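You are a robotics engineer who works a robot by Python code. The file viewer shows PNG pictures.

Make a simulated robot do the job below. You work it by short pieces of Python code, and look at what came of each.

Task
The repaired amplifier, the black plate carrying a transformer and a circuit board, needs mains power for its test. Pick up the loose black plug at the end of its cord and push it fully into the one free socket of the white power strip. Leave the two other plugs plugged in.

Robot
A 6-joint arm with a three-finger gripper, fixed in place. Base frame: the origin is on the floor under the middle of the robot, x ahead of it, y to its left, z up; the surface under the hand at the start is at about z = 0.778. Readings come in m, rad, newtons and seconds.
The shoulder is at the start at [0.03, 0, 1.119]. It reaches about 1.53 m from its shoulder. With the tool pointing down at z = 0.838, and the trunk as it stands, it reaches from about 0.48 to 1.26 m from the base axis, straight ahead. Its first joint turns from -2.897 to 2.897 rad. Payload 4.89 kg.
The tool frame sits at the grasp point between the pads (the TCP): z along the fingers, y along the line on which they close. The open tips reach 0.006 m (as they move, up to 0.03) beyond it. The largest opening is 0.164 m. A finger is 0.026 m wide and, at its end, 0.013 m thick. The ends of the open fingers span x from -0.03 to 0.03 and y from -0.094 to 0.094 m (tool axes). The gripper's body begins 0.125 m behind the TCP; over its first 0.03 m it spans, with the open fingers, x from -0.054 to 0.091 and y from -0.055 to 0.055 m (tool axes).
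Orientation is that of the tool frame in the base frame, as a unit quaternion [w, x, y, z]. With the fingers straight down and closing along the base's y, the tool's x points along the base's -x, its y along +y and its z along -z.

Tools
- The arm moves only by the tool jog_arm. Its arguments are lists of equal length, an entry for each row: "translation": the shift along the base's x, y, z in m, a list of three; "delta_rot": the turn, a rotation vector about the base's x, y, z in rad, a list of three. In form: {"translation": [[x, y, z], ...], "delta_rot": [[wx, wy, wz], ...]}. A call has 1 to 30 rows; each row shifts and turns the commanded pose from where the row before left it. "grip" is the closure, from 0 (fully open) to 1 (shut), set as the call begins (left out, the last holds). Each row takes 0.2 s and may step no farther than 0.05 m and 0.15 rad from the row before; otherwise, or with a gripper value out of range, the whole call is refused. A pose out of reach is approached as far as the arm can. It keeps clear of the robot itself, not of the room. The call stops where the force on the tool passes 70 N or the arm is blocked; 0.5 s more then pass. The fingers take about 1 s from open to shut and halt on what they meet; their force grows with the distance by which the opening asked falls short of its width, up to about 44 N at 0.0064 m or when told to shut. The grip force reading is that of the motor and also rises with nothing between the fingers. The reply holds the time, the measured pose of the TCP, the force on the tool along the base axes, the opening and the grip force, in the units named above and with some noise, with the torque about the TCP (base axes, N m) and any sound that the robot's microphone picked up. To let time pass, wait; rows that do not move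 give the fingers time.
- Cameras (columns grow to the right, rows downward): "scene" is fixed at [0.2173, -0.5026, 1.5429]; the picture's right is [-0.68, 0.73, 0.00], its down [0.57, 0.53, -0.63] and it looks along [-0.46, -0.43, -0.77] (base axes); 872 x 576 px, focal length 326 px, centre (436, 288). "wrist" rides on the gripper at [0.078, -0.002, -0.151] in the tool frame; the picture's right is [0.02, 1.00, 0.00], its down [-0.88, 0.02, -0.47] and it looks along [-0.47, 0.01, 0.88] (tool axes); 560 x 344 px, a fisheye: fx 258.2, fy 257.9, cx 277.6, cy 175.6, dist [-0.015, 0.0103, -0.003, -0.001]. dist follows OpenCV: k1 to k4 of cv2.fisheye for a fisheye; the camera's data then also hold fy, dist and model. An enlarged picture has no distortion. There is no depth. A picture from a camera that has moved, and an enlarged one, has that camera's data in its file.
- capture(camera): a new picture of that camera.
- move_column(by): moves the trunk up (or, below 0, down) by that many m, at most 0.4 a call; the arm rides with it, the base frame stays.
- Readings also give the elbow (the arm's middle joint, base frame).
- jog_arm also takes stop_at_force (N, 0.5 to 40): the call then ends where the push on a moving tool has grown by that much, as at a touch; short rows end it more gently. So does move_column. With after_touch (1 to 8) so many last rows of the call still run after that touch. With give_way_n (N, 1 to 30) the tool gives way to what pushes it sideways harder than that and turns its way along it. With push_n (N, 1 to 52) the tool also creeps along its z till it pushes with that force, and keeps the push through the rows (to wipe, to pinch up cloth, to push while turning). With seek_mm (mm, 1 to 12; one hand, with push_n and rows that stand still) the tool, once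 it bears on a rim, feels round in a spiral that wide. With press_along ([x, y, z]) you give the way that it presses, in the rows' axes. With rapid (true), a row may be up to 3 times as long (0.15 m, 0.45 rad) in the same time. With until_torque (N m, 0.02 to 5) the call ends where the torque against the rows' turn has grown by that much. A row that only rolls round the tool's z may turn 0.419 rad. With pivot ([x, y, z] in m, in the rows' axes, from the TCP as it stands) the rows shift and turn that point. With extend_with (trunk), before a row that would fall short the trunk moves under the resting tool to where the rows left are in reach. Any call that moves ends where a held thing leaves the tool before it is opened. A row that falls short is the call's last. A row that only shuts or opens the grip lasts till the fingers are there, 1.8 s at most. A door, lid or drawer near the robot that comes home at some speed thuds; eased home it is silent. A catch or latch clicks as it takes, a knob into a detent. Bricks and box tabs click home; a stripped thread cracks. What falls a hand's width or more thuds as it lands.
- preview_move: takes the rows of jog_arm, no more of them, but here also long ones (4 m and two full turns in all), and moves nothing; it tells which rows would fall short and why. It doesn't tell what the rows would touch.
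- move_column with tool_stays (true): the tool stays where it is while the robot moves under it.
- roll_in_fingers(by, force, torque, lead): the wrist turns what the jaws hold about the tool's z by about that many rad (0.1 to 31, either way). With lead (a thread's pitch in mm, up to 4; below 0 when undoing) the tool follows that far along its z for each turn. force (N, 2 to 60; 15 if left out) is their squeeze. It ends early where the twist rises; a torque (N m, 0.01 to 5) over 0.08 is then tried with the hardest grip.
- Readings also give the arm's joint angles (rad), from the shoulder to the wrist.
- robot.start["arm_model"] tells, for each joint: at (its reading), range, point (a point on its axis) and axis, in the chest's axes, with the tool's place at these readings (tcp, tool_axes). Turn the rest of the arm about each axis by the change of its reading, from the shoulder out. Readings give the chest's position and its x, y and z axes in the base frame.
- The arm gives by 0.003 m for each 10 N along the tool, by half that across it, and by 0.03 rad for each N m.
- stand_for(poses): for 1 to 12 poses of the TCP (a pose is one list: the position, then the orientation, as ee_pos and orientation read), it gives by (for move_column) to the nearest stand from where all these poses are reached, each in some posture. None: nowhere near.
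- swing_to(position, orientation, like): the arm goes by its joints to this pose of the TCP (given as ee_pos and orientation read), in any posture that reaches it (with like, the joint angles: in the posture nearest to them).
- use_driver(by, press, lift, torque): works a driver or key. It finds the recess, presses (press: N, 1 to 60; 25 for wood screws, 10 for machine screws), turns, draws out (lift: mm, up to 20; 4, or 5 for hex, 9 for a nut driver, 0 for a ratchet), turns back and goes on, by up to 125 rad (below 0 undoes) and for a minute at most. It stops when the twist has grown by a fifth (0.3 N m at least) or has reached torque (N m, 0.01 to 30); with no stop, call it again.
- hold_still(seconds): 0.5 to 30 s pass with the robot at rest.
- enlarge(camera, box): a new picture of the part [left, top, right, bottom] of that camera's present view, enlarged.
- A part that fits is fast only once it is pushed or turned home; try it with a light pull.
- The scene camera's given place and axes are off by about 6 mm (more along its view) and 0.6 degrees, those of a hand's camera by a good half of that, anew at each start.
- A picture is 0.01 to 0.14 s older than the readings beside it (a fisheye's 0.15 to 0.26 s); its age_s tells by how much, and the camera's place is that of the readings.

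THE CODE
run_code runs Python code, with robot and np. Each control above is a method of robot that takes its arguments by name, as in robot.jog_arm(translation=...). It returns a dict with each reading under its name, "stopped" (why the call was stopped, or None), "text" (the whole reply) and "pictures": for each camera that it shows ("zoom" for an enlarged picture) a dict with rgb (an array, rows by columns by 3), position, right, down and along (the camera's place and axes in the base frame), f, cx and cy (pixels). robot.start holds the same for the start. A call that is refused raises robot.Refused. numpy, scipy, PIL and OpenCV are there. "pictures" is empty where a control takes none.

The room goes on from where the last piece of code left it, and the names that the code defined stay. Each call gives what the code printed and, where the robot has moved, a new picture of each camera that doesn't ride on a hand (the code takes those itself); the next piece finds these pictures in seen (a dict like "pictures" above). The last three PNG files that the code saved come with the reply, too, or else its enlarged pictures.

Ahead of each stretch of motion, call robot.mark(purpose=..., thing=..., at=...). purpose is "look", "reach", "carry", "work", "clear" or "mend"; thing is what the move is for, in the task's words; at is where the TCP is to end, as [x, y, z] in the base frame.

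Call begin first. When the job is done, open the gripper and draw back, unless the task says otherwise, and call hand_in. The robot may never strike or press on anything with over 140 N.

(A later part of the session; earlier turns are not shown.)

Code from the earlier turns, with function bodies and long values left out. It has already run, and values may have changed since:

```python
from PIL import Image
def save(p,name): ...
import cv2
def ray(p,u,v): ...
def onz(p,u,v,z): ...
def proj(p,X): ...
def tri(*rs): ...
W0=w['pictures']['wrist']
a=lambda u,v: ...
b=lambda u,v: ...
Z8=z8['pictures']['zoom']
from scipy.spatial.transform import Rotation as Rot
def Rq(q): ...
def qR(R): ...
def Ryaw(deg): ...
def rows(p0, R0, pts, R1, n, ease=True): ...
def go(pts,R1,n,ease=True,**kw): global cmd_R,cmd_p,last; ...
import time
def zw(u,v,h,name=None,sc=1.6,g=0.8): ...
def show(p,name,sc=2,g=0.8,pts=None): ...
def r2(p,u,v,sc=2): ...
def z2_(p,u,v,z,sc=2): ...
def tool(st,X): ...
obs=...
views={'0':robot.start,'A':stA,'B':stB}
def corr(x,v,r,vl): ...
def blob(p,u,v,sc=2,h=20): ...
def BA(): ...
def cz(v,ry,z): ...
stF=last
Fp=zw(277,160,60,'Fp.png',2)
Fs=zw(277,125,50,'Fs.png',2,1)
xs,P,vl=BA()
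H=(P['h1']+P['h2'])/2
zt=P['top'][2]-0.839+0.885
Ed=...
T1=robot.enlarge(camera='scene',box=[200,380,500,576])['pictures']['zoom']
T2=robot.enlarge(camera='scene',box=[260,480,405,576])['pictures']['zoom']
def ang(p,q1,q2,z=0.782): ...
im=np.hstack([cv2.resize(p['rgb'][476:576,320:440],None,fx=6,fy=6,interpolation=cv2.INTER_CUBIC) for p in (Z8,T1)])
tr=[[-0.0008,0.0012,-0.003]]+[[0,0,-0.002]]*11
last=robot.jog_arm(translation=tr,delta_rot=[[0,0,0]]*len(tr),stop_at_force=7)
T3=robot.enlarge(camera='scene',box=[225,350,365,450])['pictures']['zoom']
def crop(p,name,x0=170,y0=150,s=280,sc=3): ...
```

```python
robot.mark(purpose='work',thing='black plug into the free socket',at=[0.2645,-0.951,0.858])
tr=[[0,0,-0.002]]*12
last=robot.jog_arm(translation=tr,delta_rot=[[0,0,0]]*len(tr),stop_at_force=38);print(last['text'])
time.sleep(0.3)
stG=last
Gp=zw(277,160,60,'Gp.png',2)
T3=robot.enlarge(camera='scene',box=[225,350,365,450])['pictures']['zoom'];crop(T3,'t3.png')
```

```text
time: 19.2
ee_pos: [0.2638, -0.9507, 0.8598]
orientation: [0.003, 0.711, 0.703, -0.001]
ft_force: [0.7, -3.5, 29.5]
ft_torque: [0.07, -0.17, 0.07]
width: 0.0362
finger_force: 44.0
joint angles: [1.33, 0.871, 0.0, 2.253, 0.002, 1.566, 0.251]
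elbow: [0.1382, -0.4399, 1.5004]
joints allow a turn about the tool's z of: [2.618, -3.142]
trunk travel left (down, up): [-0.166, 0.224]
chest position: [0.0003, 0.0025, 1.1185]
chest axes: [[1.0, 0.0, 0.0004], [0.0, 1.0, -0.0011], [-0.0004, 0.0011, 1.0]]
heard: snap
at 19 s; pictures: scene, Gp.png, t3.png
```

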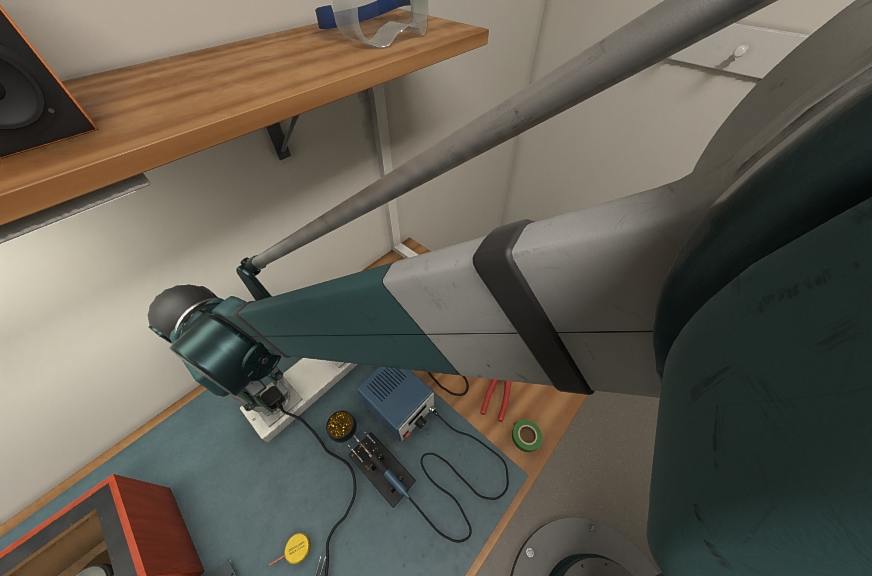

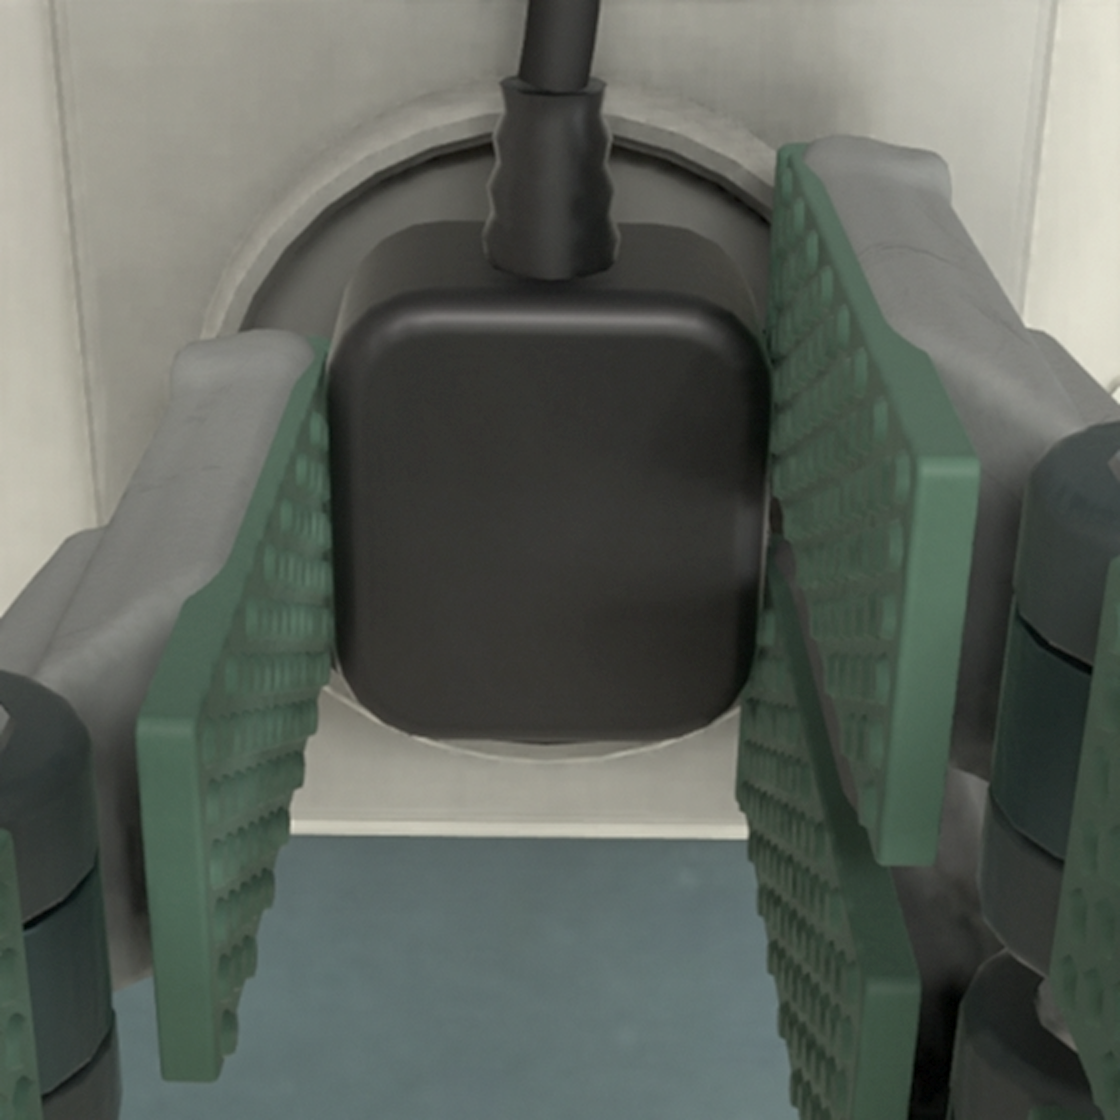

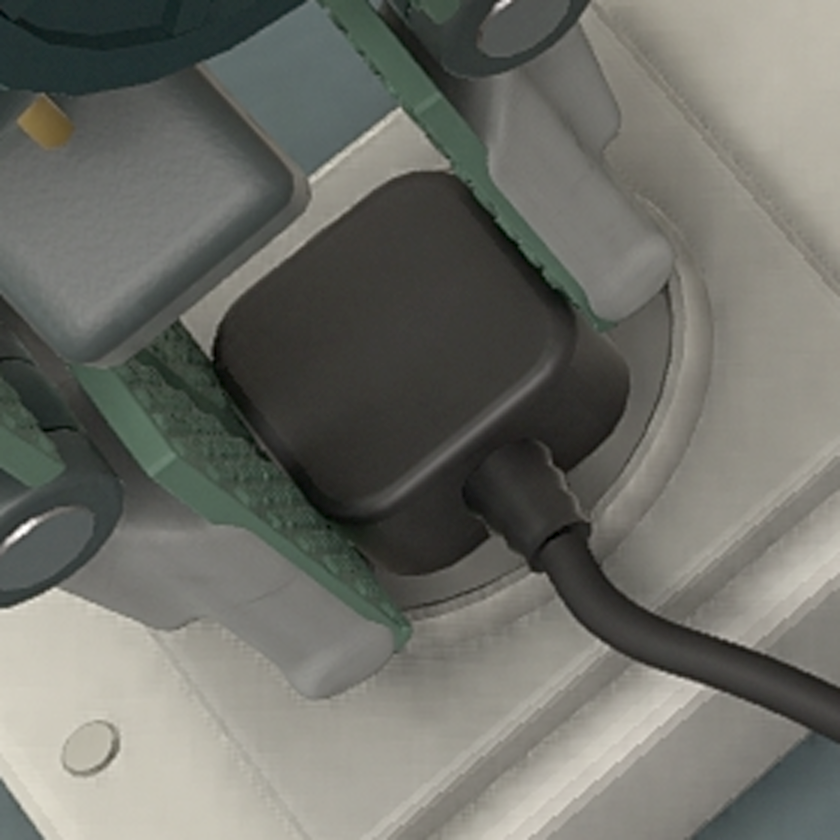

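```python
tr=[[0,0,-0.002]]*2+[[0,0,0]]*2
last=robot.jog_arm(translation=tr,delta_rot=[[0,0,0]]*len(tr));print(last['text'])
Hp=zw(277,160,60)
T4=robot.enlarge(camera='scene',box=[225,350,365,450])['pictures']['zoom'];crop(T4,'t4.png')
def edge(p):
    g=p['rgb'][380:450,200:340].astype(float).mean((1,2));d=-np.diff(g);i=d.argmax();w_=np.clip(d[i-2:i+3],0,None)
    return 380+i+.5+(w_*np.arange(-2,3)).sum()/w_.sum()
def shift(p,q,box):
    x0,y0,x1,y1=box;f=lambda r:r['rgb'][y0:y1,x0:x1].astype('float32').mean(2)
    return cv2.phaseCorrelate(f(p),f(q),cv2.createHanningWindow((x1-x0,y1-y0),cv2.CV_32F))
print('far edge row',edge(Gp),edge(Hp),'(2.2 px per mm)');print(shift(T3,T4,(235,200,385,345)))
```

```text
time: 20.1
ee_pos: [0.2638, -0.9508, 0.8595]
orientation: [0.001, 0.711, 0.703, -0.002]
ft_force: [1.1, -4.5, 39.2]
mean force: [0.77, -4.0, 39.88]
ft_torque: [0.06, -0.08, 0.09]
width: 0.0362
finger_force: 44.2
joint angles: [1.328, 0.873, 0.0, 2.251, 0.0, 1.567, 0.251]
elbow: [0.1389, -0.4406, 1.4997]
joints allow a turn about the tool's z of: [2.618, -3.142]
trunk travel left (down, up): [-0.166, 0.224]
chest position: [0.0003, 0.0028, 1.1185]
chest axes: [[1.0, 0.0, 0.0004], [0.0, 1.0, -0.0014], [-0.0004, 0.0014, 1.0]]
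far edge row 417.8174286556203 418.56608569353665 (2.2 px per mm)
((0.412295743924858, -0.23536293351240545), 0.9951223937988282)
at 20 s; pictures: scene, t4.png
```

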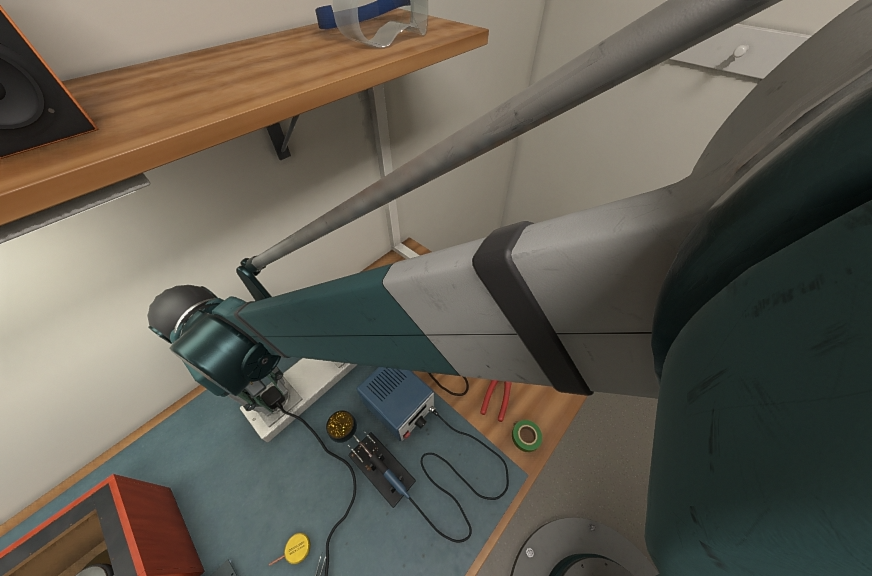

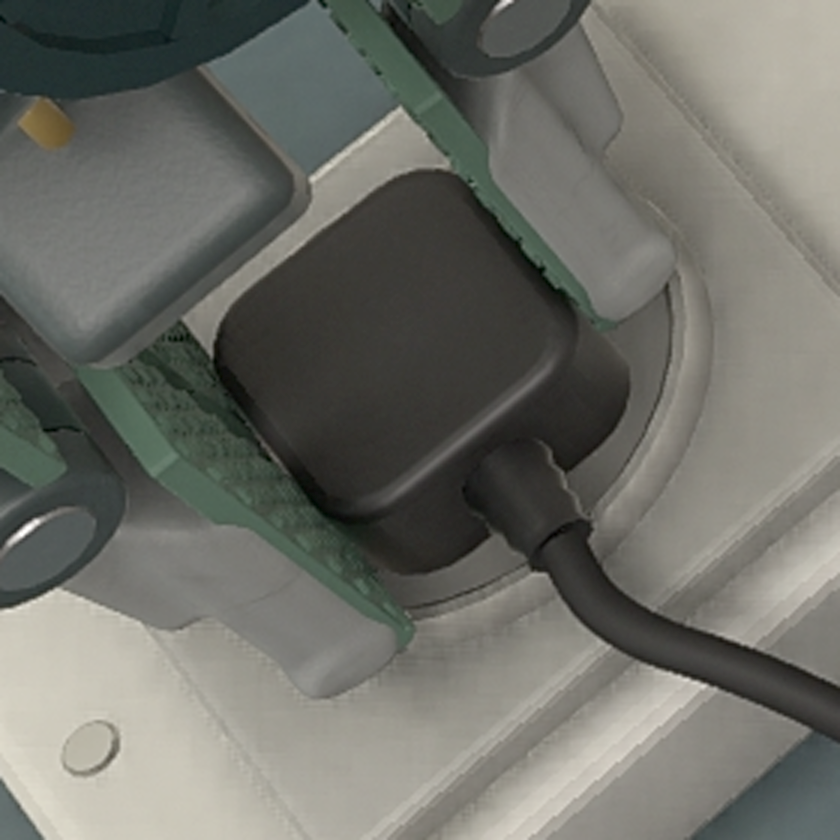

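```python
robot.mark(purpose='work',thing='black plug, light pull to check it',at=[0.264,-0.951,0.860])
tr=[[0,0,0.004]]*3+[[0,0,0.003],[0,0,0.0015]]+[[0,0,0]]*3
last=robot.jog_arm(translation=tr,delta_rot=[[0,0,0]]*len(tr));print(last['text'])
Ip=zw(277,160,60)
T5=robot.enlarge(camera='scene',box=[225,350,365,450])['pictures']['zoom'];crop(T5,'t5.png')
print('far edge row',edge(Gp),edge(Hp),edge(Ip));print(shift(T4,T5,(235,200,385,345)))
T6=robot.enlarge(camera='scene',box=[260,480,405,576])['pictures']['zoom'];save(T6,'t6.png')
```

```text
time: 21.8
ee_pos: [0.2638, -0.951, 0.8595]
orientation: [0.0, 0.71, 0.704, 0.0]
ft_force: [-0.6, -0.5, -4.0]
mean force: [0.03, -0.59, -3.24]
ft_torque: [0.11, -0.05, 0.1]
width: 0.0362
finger_force: 43.0
joint angles: [1.328, 0.869, 0.0, 2.251, 0.0, 1.569, 0.251]
elbow: [0.1386, -0.4397, 1.5005]
joints allow a turn about the tool's z of: [2.618, -3.142]
trunk travel left (down, up): [-0.166, 0.224]
chest position: [-0.0002, -0.0001, 1.1195]
chest axes: [[1.0, 0.0, 0.0], [0.0, 1.0, 0.0001], [0.0, -0.0001, 1.0]]
far edge row 417.8174286556203 418.56608569353665 418.7885532246879
((-0.39612517703055516, -0.33223184518676874), 0.9646205856323242)
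at 22 s; pictures: scene, t5.png, t6.png
```

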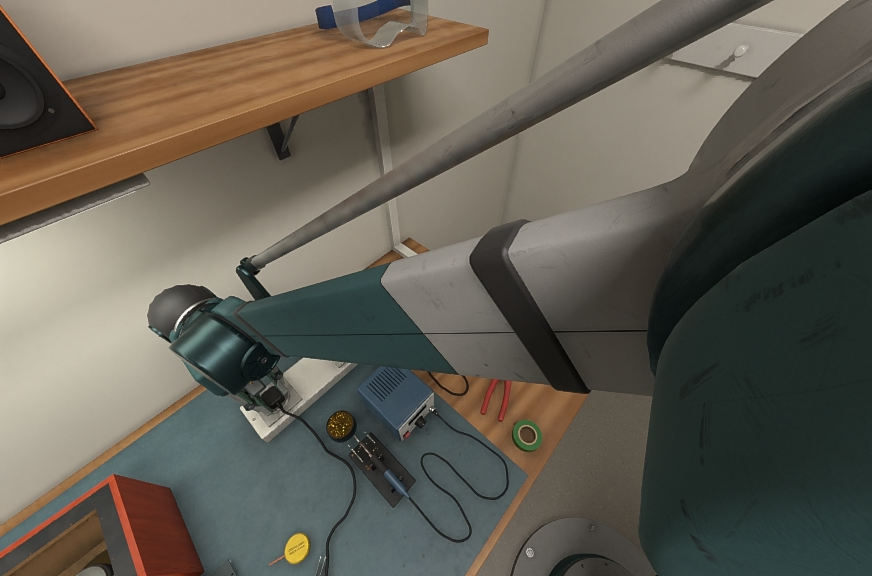

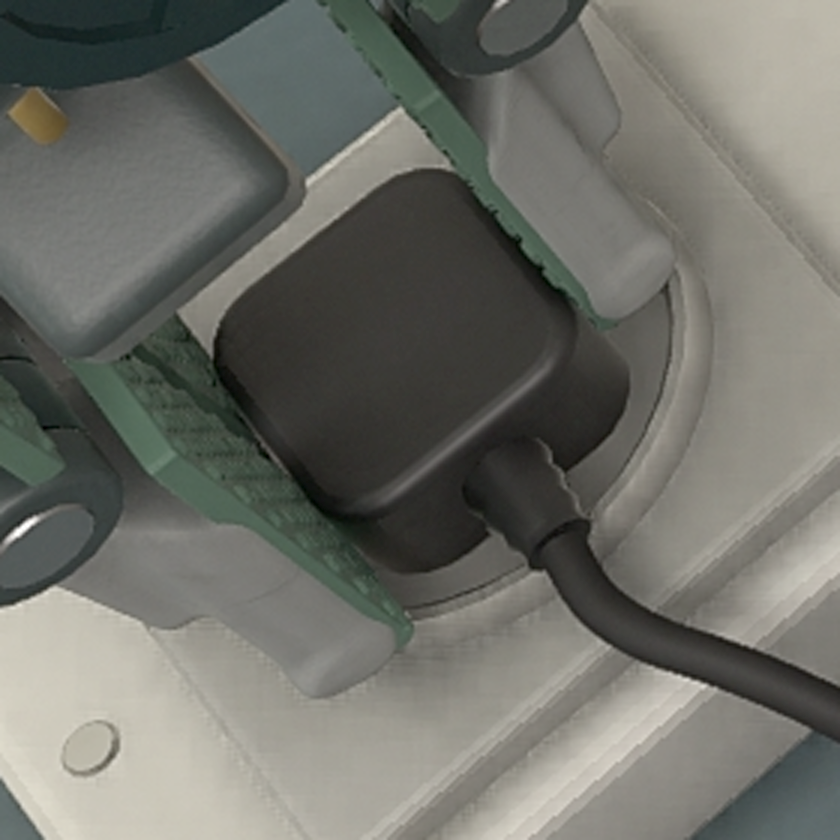

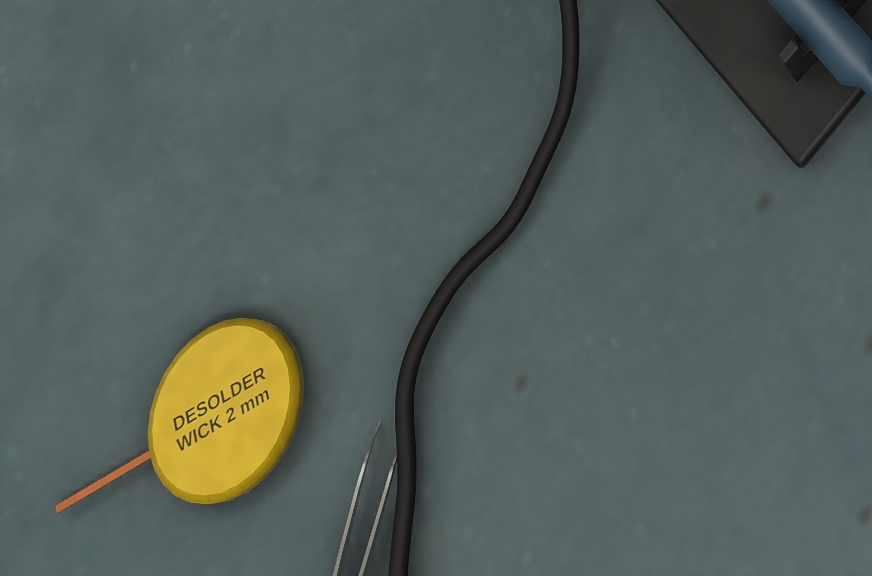

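```python
robot.mark(purpose='clear',thing='black plug',at=[0.266,-0.945,0.905])
last=robot.jog_arm(translation=[[0,0,0]],delta_rot=[[0,0,0]],grip=0.69);print(last['width'],last['ee_pos'],last['ft_force'])
assert last['width']>0.046
cmd_p=np.array([0.2638,-0.9505,0.8605]);cmd_R=Ryaw(-0.6)
go([[0.2638,-0.9505,0.895],[0.266,-0.945,0.905]],cmd_R,3)
robot.mark(purpose='mend',thing='tweezers turned by the cord',at=[0.42,-0.615,0.875])
go([[0.30,-0.87,0.95],[0.41,-0.64,0.94],[0.42,-0.615,0.875]],Ryaw(-59),14,grip=0.82)
time.sleep(0.5)
stJ=last
J=robot.capture(camera='wrist')['pictures']['wrist'];show(J,'wJ.png',2,1)
Jp=zw(277,130,90,'Jp.png',2,1)
```

```text
0.0509 [0.2648, -0.951, 0.8615] [-0.2, -0.7, -0.1]
time: 23.7
ee_pos: [0.2671, -0.9453, 0.9061]
orientation: [0.0, 0.71, 0.704, 0.0]
ft_force: [0.2, -1.1, -0.6]
ft_torque: [0.01, 0.02, 0.0]
width: 0.0509
finger_force: 0.1
joint angles: [1.325, 0.815, 0.0, 2.201, 0.0, 1.569, 0.255]
elbow: [0.1332, -0.4203, 1.5267]
joints allow a turn about the tool's z of: [2.618, -3.142]
trunk travel left (down, up): [-0.166, 0.224]
chest position: [-0.0002, -0.0001, 1.1195]
chest axes: [[1.0, 0.0, 0.0], [0.0, 1.0, 0.0001], [0.0, -0.0001, 1.0]]
time: 26.9
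ee_pos: [0.4235, -0.6144, 0.8768]
orientation: [-0.002, 0.963, 0.269, -0.002]
ft_force: [-0.3, 0.2, 0.1]
ft_torque: [-0.03, 0.04, 0.01]
width: 0.0287
finger_force: 0.0
joint angles: [1.002, 0.56, 0.0, 2.529, -0.003, 1.574, 1.593]
elbow: [0.2034, -0.2697, 1.6209]
joints allow a turn about the tool's z of: [1.396, -4.538]
trunk travel left (down, up): [-0.166, 0.224]
chest position: [-0.0002, -0.0, 1.1196]
chest axes: [[1.0, 0.0, 0.0], [0.0, 1.0, 0.0], [0.0, 0.0, 1.0]]
at 27 s; pictures: scene, wJ.png, Jp.png
```

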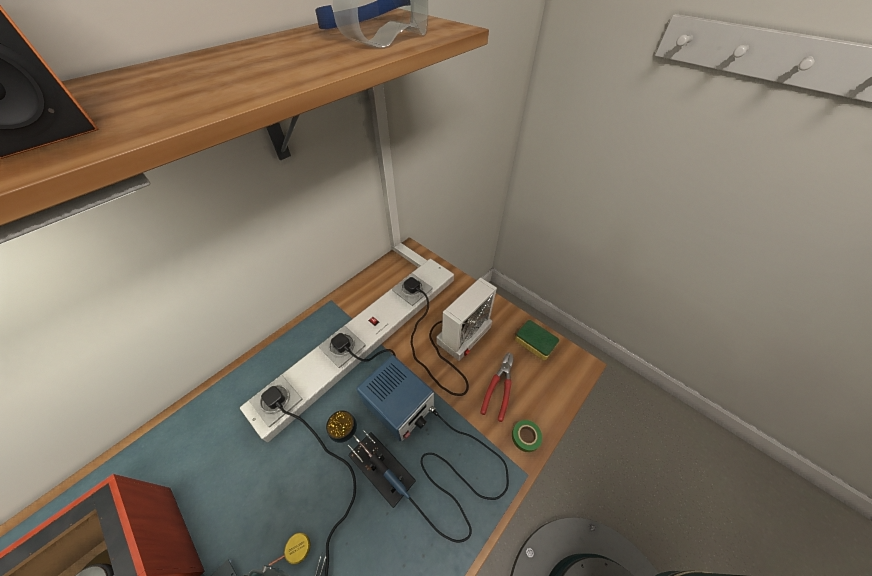

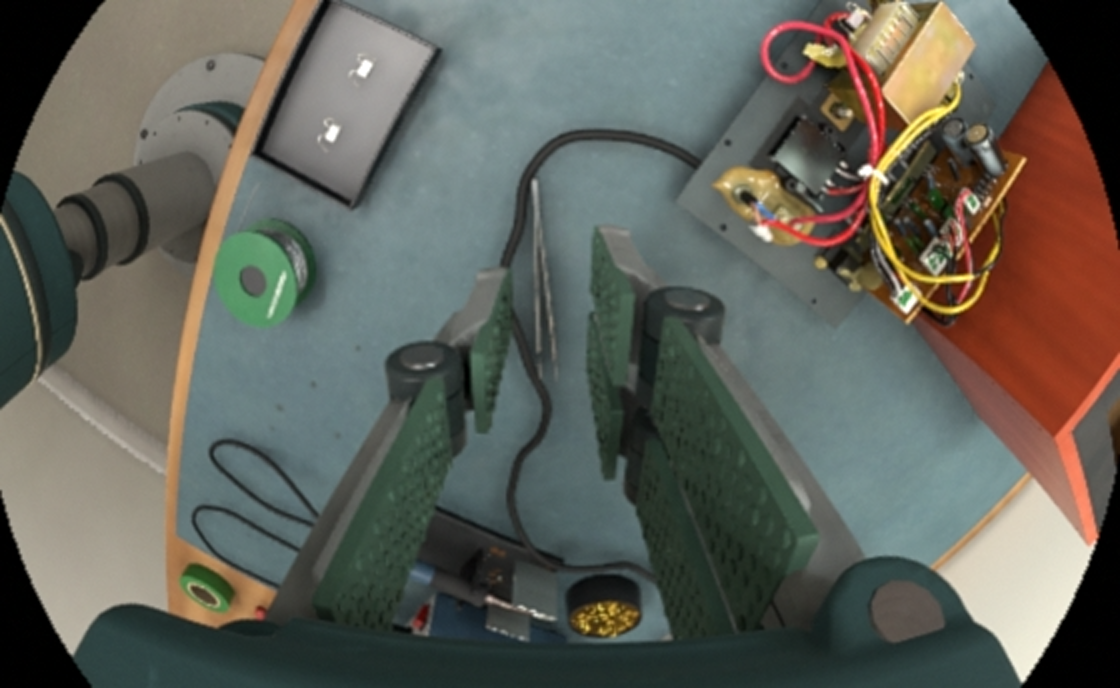

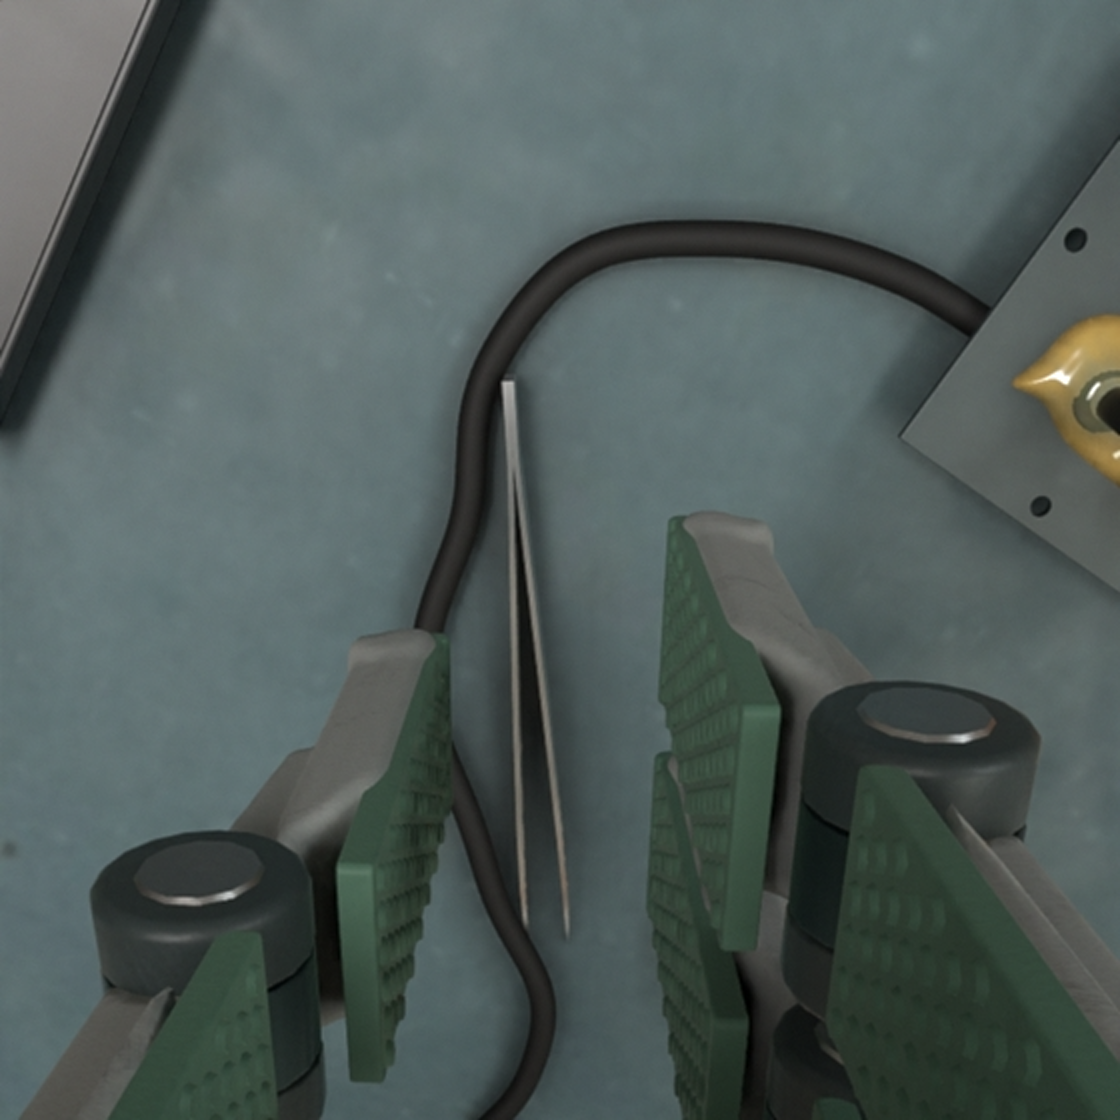

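```python
def fixcam(p,st):
    R=Rq(st['orientation']);Q=Rot.from_rotvec(R.apply(xs[3:6]));q=dict(p)
    q['position']=p['position']+R.apply(xs[:3])
    for k in ('right','down','along'): q[k]=Q.apply(p[k])
    return q
def fixscene(p):
    Q=Rot.from_rotvec(xs[9:12]);q=dict(p);q['position']=p['position']+xs[6:9]
    for k in ('right','down','along'): q[k]=Q.apply(p[k])
    return q
def topmap(p,z,x0=0.30,x1=0.54,y0=-0.74,y1=-0.52,res=0.00025):
    X,Y=np.meshgrid(np.arange(x0,x1,res),np.arange(y1,y0,-res))
    uv=proj(p,np.stack([X.ravel(),Y.ravel(),np.full(X.size,z)],1)).reshape(*X.shape,2).astype('float32')
    im=cv2.remap(p['rgb'],uv[...,0],uv[...,1],cv2.INTER_CUBIC)
    for x in np.arange(x0,x1,0.02):
        u=int(round((x-x0)/res));cv2.putText(im,'%.2f'%x,(u+2,12),0,0.4,(255,255,0))
        for y in np.arange(y1,y0,-0.02):
            v=int(round((y1-y)/res));cv2.drawMarker(im,(u,v),(255,255,0),0,6)
            if x==x0: cv2.putText(im,'%.2f'%y,(2,v-2),0,0.4,(255,255,0))
    return im
Jc=fixcam(Jp,stJ)
Image.fromarray(topmap(Jc,0.785)).save('m1.png')
Image.fromarray(topmap(fixcam(W0,robot.start),0.785)).save('m0.png')
print('heel',z2_(Jc,509,381,0.788),'tips',z2_(Jc,568,938,0.785),z2_(Jc,527,935,0.785))
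print('tip tri',tri(r2(Jc,568,938),ray(fixscene(T6),379,422)),'old tip',onz(fixscene(Z8),412,534,0.785))
print(tool(stJ,J['position']))
Jt=zw(270,135,50,'Jt.png',2,1)
import os;print(sorted(os.listdir('.'))[:14])
```

```text
heel [ 0.4483 -0.5889  0.788 ] tips [ 0.3607 -0.6567  0.785 ] [ 0.3568 -0.6492  0.785 ]
tip tri (array([ 0.3573, -0.6596,  0.7783]), [0.0006794517388733995, 0.0006794517388733032]) old tip [ 0.343  -0.6213  0.785 ]
[ 0.0757 -0.0026 -0.1493]
['.link', '.mark', '.new', '.shown', 'Af.png', 'Ap.png', 'As.png', 'Bp.png', 'Bs.png', 'Dp.png', 'Ds.png', 'Dt.png', 'Ep.png', 'Es.png']
at 27 s; pictures: m1.png, m0.png, Jt.png
```

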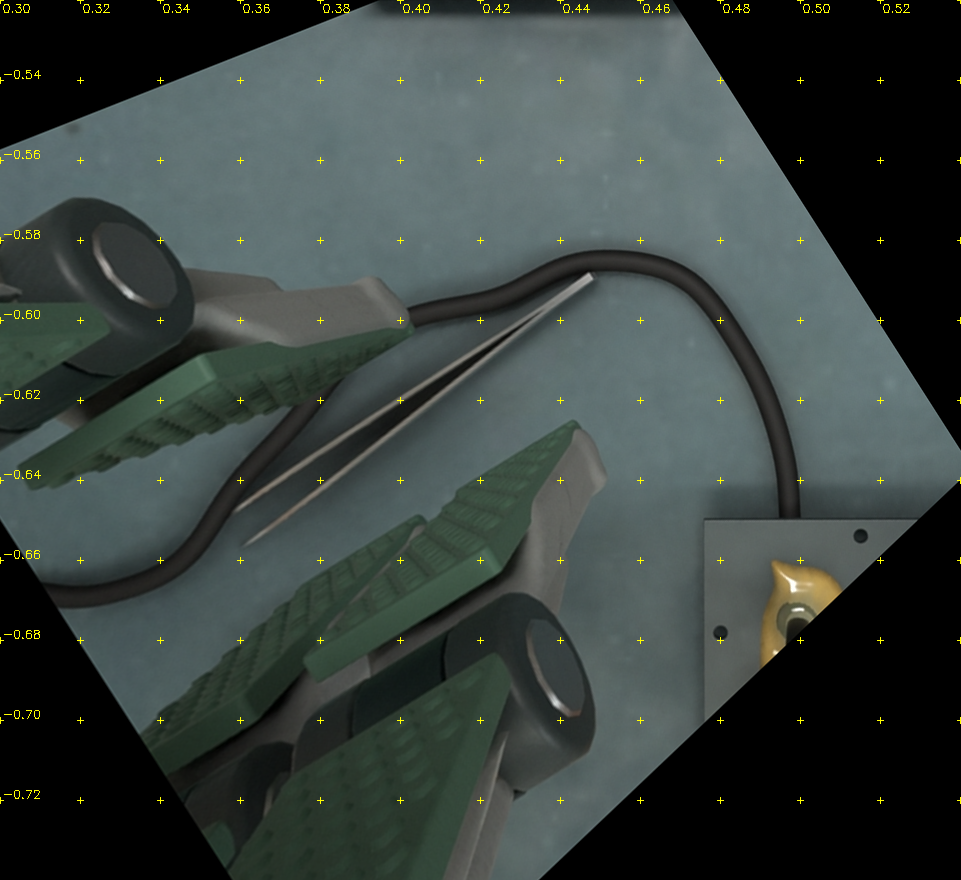

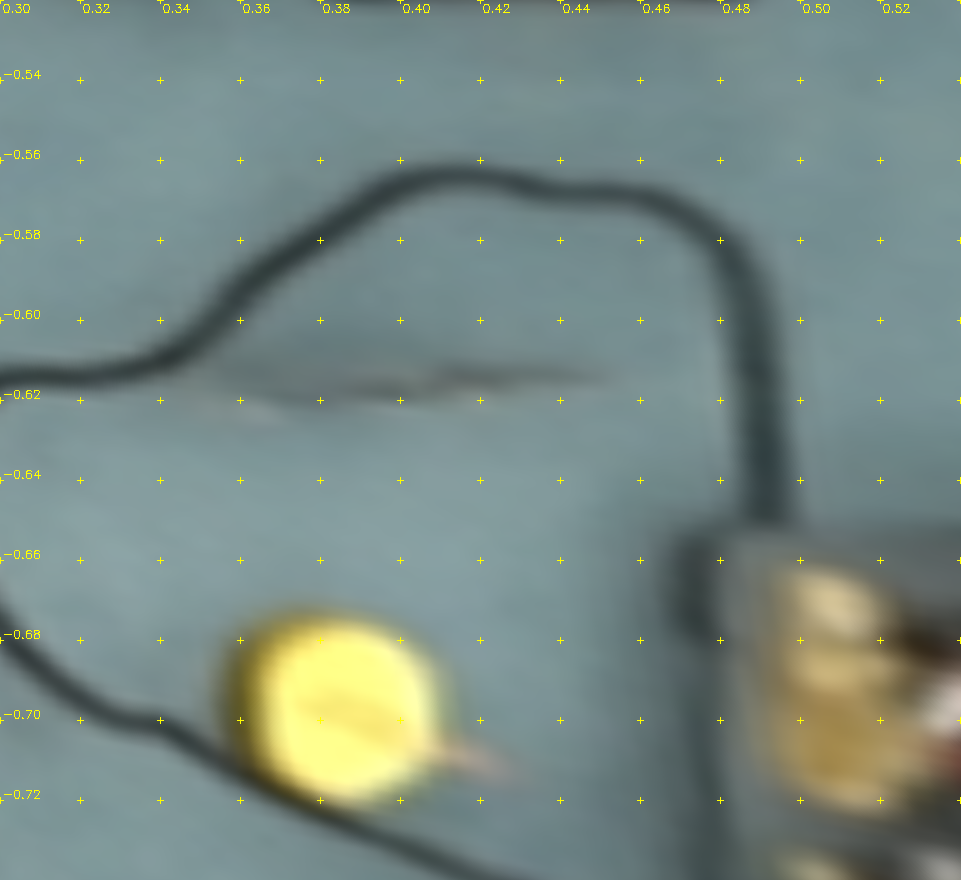

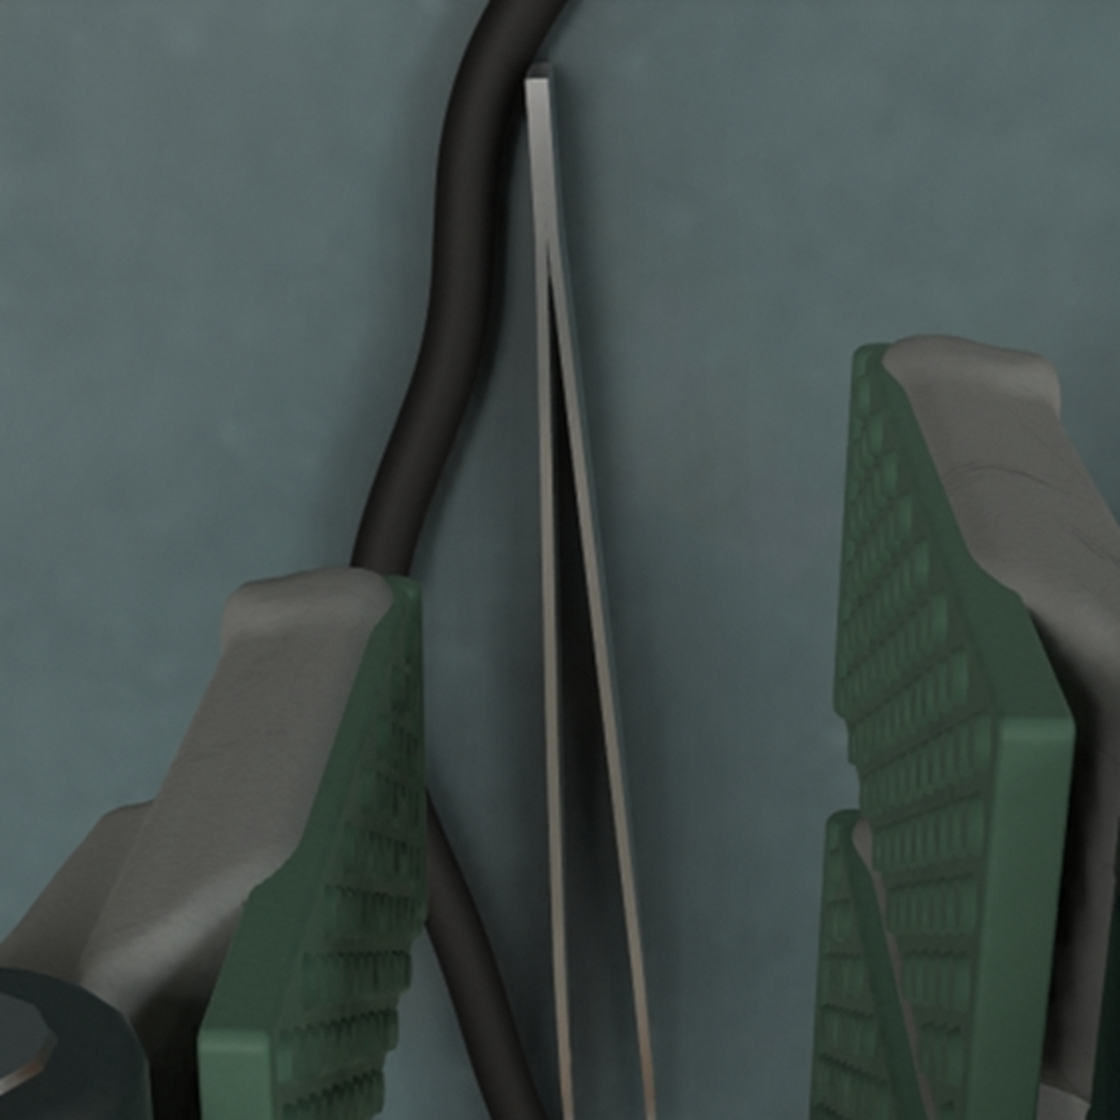

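```python
robot.mark(purpose='mend',thing='tweezers turned by the cord',at=[0.4075,-0.6176,0.8165])
go([[0.4068,-0.6176,0.85],[0.4068,-0.6176,0.827]],Ryaw(-54.0),6,grip=0.915)
time.sleep(0.5)
stK=last
Kt=zw(275,150,65,'Kt.png',2,0.8)
Kc=fixcam(Kt,stK)
T7=robot.enlarge(camera='scene',box=[260,480,405,576])['pictures']['zoom'];crop(T7,'t7.png',250,376,200,4)
```

```text
time: 28.4
ee_pos: [0.4075, -0.6177, 0.8266]
orientation: [-0.003, 0.951, 0.308, -0.001]
ft_force: [0.2, -0.8, -0.8]
ft_torque: [0.05, 0.0, 0.0]
width: 0.014
finger_force: 0.0
joint angles: [1.021, 0.632, 0.0, 2.615, -0.002, 1.576, 1.494]
elbow: [0.2121, -0.2984, 1.5963]
joints allow a turn about the tool's z of: [1.396, -4.363]
trunk travel left (down, up): [-0.166, 0.224]
chest position: [-0.0002, -0.0001, 1.1195]
chest axes: [[1.0, 0.0, 0.0], [0.0, 1.0, 0.0001], [0.0, -0.0001, 1.0]]
at 28 s; pictures: scene, Kt.png, t7.png
```

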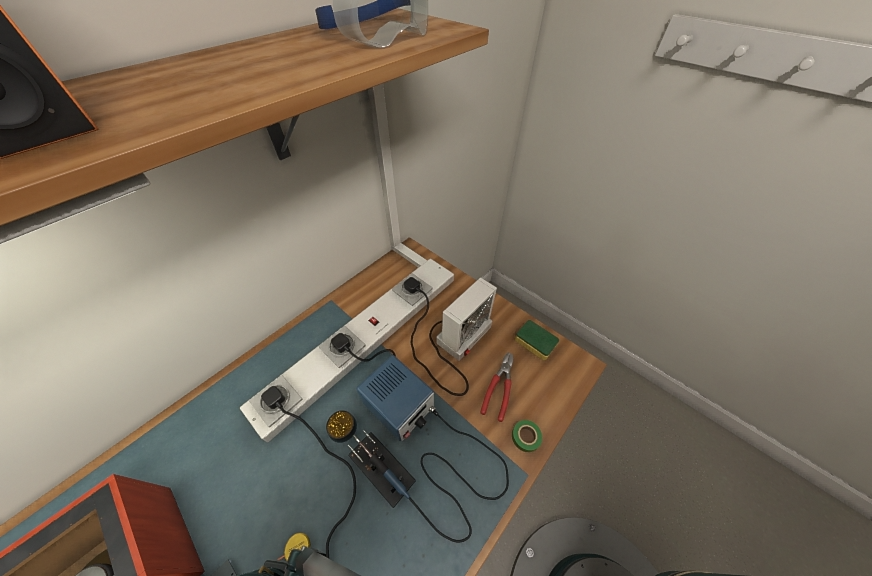

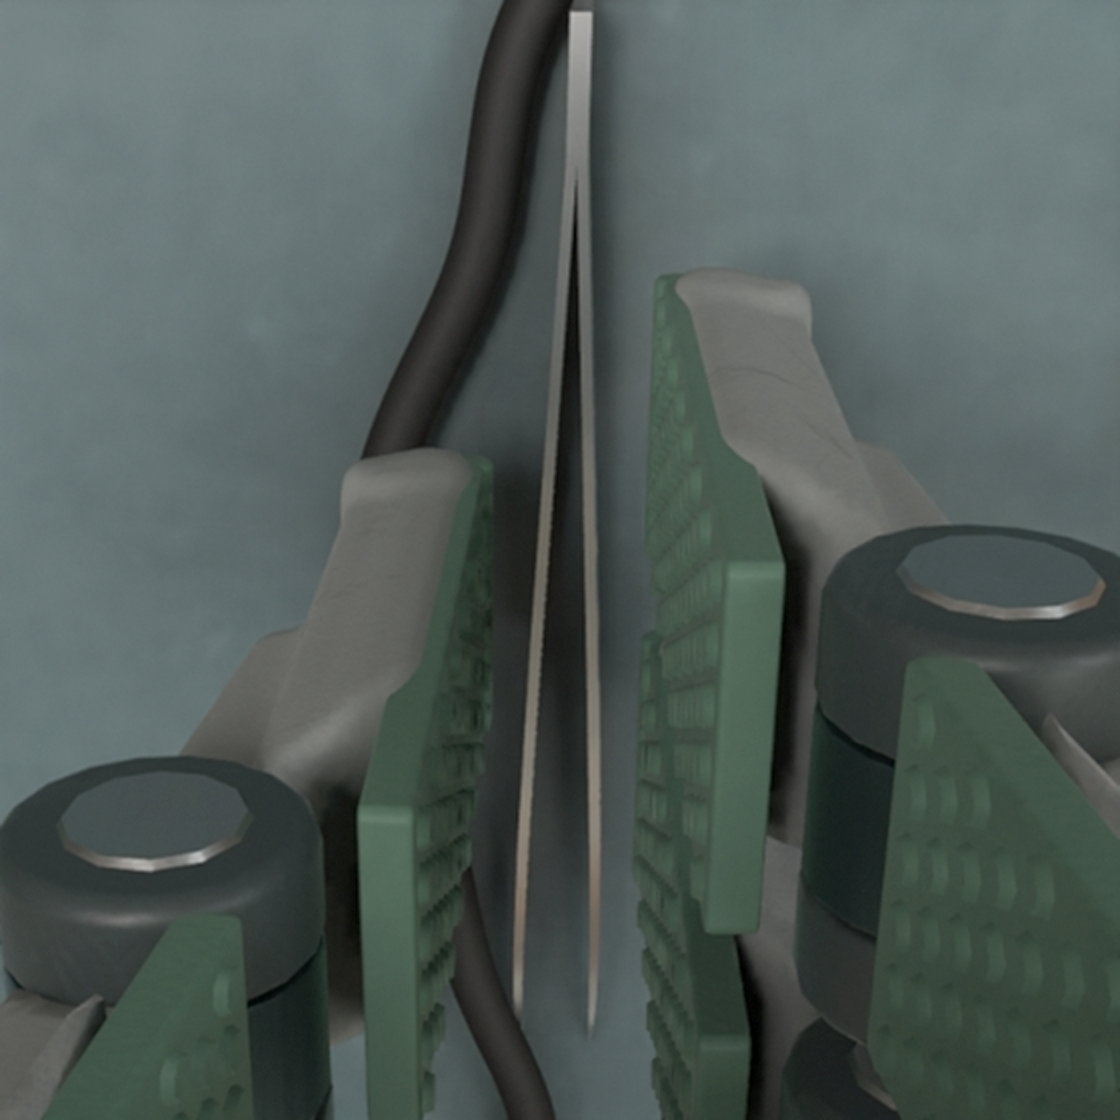

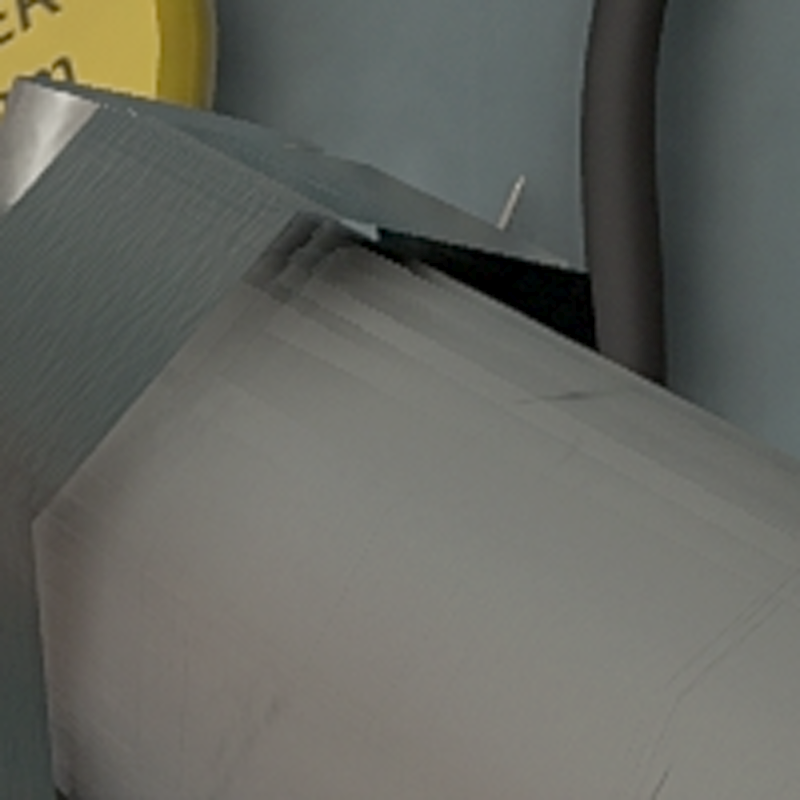

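```python
tr=[[0,0,-0.003]]*2+[[0,0,-0.0012]]*8
last=robot.jog_arm(translation=tr,delta_rot=[[0,0,0]]*len(tr),stop_at_force=2.5);print(last['text'])
time.sleep(0.3)
stL=last
Lt=zw(275,150,65,'Lt.png',2,0.8)
print(Lt['position']-Kt['position'])
```

```text
time: 31.0
ee_pos: [0.4072, -0.618, 0.814]
orientation: [-0.003, 0.951, 0.308, -0.001]
ft_force: [0.2, 0.3, 0.8]
ft_torque: [0.01, -0.02, -0.04]
width: 0.014
finger_force: 0.2
joint angles: [1.023, 0.654, 0.0, 2.635, -0.002, 1.576, 1.494]
elbow: [0.2185, -0.3083, 1.5865]
joints allow a turn about the tool's z of: [1.396, -4.363]
trunk travel left (down, up): [-0.166, 0.224]
chest position: [-0.0002, -0.0, 1.1195]
chest axes: [[1.0, 0.0, 0.0], [0.0, 1.0, 0.0], [0.0, 0.0, 1.0]]
stopped in row 10: the force on the tool changed by as much as was asked; the commanded pose now lies on the row's line, as far along as the tool got
[-0.0003  0.0008 -0.0129]
at 31 s; pictures: scene, Lt.png
```

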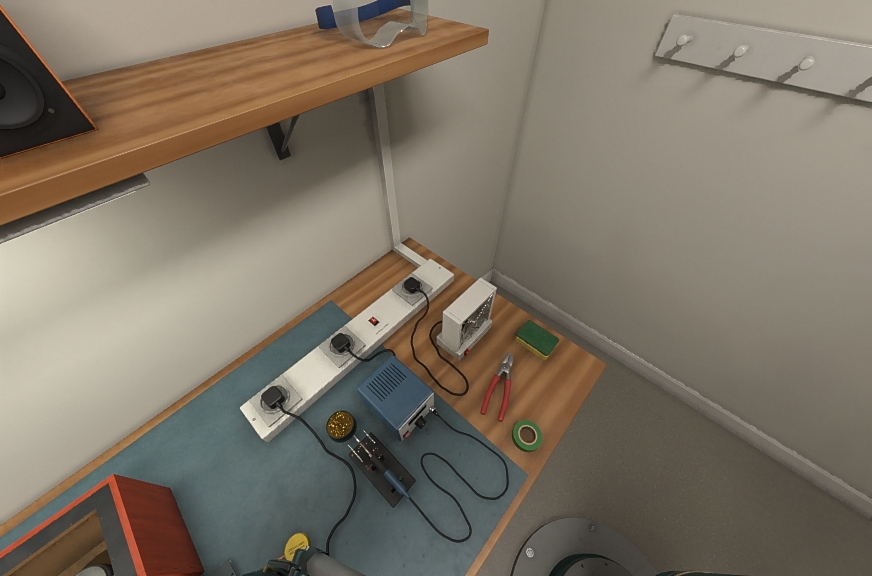

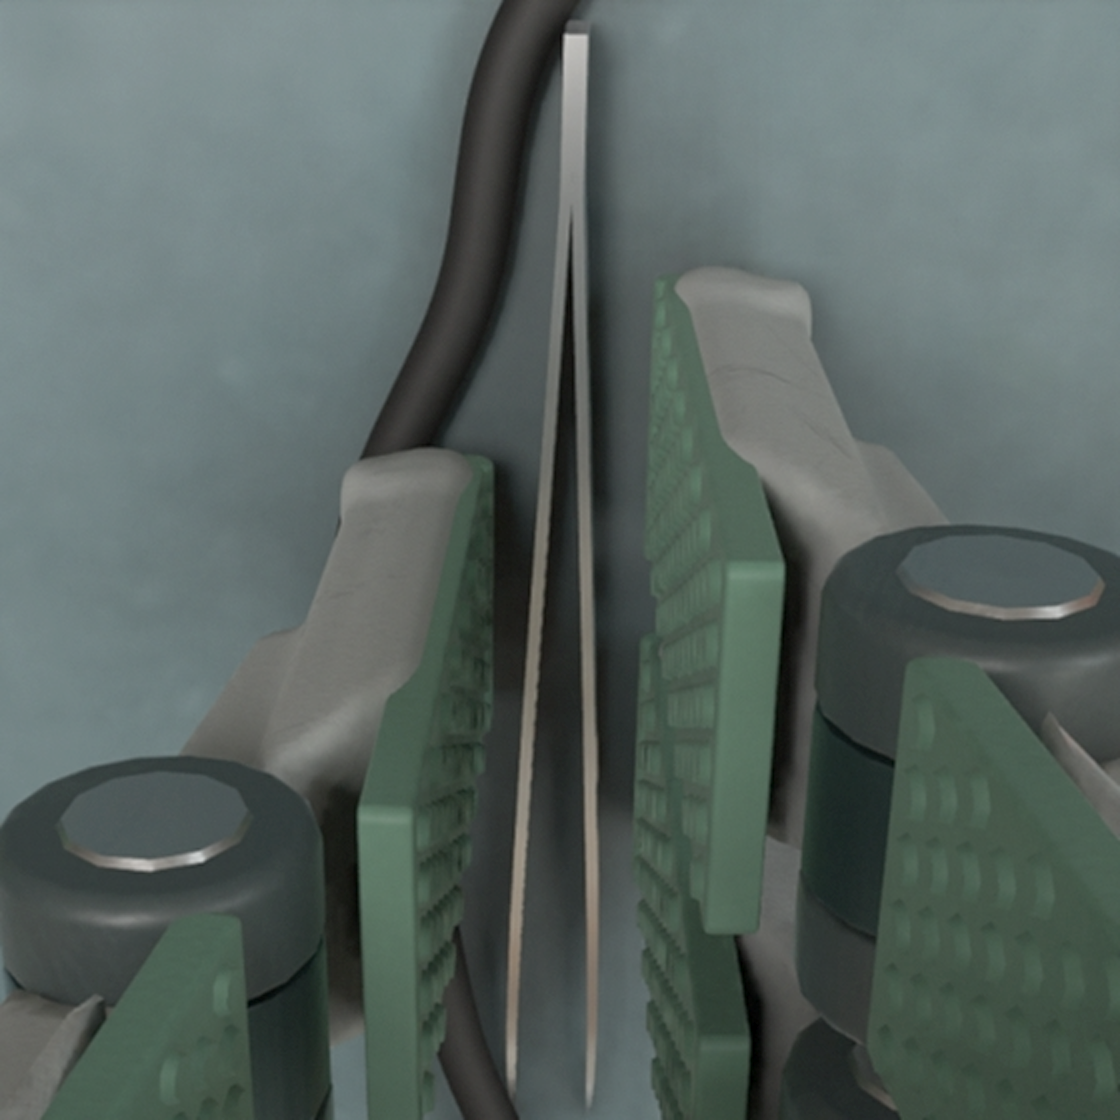

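```python
last=robot.jog_arm(translation=[[0,0,0.0005],[0,0,0],[0,0,0]],delta_rot=[[0,0,0]]*3,grip=0.98);print(last['text'])
time.sleep(0.3)
Mt=zw(275,150,65,'Mt.png',2,0.8)
```

```text
time: 33.2
ee_pos: [0.4061, -0.6194, 0.8162]
orientation: [-0.003, 0.952, 0.306, 0.0]
ft_force: [-0.1, -0.6, 0.6]
mean force: [0.61, -0.02, 4.36]
ft_torque: [-0.01, -0.03, -0.02]
width: 0.0088
finger_force: 0.1
joint angles: [1.023, 0.651, 0.0, 2.632, 0.0, 1.576, 1.496]
elbow: [0.2175, -0.306, 1.5894]
joints allow a turn about the tool's z of: [1.396, -4.363]
trunk travel left (down, up): [-0.166, 0.224]
chest position: [-0.0002, -0.0, 1.1195]
chest axes: [[1.0, 0.0, 0.0], [0.0, 1.0, 0.0], [0.0, 0.0, 1.0]]
stopped in row 3: the held thing left the tool; the commanded pose is now the measured one
at 34 s; pictures: scene, Mt.png
```

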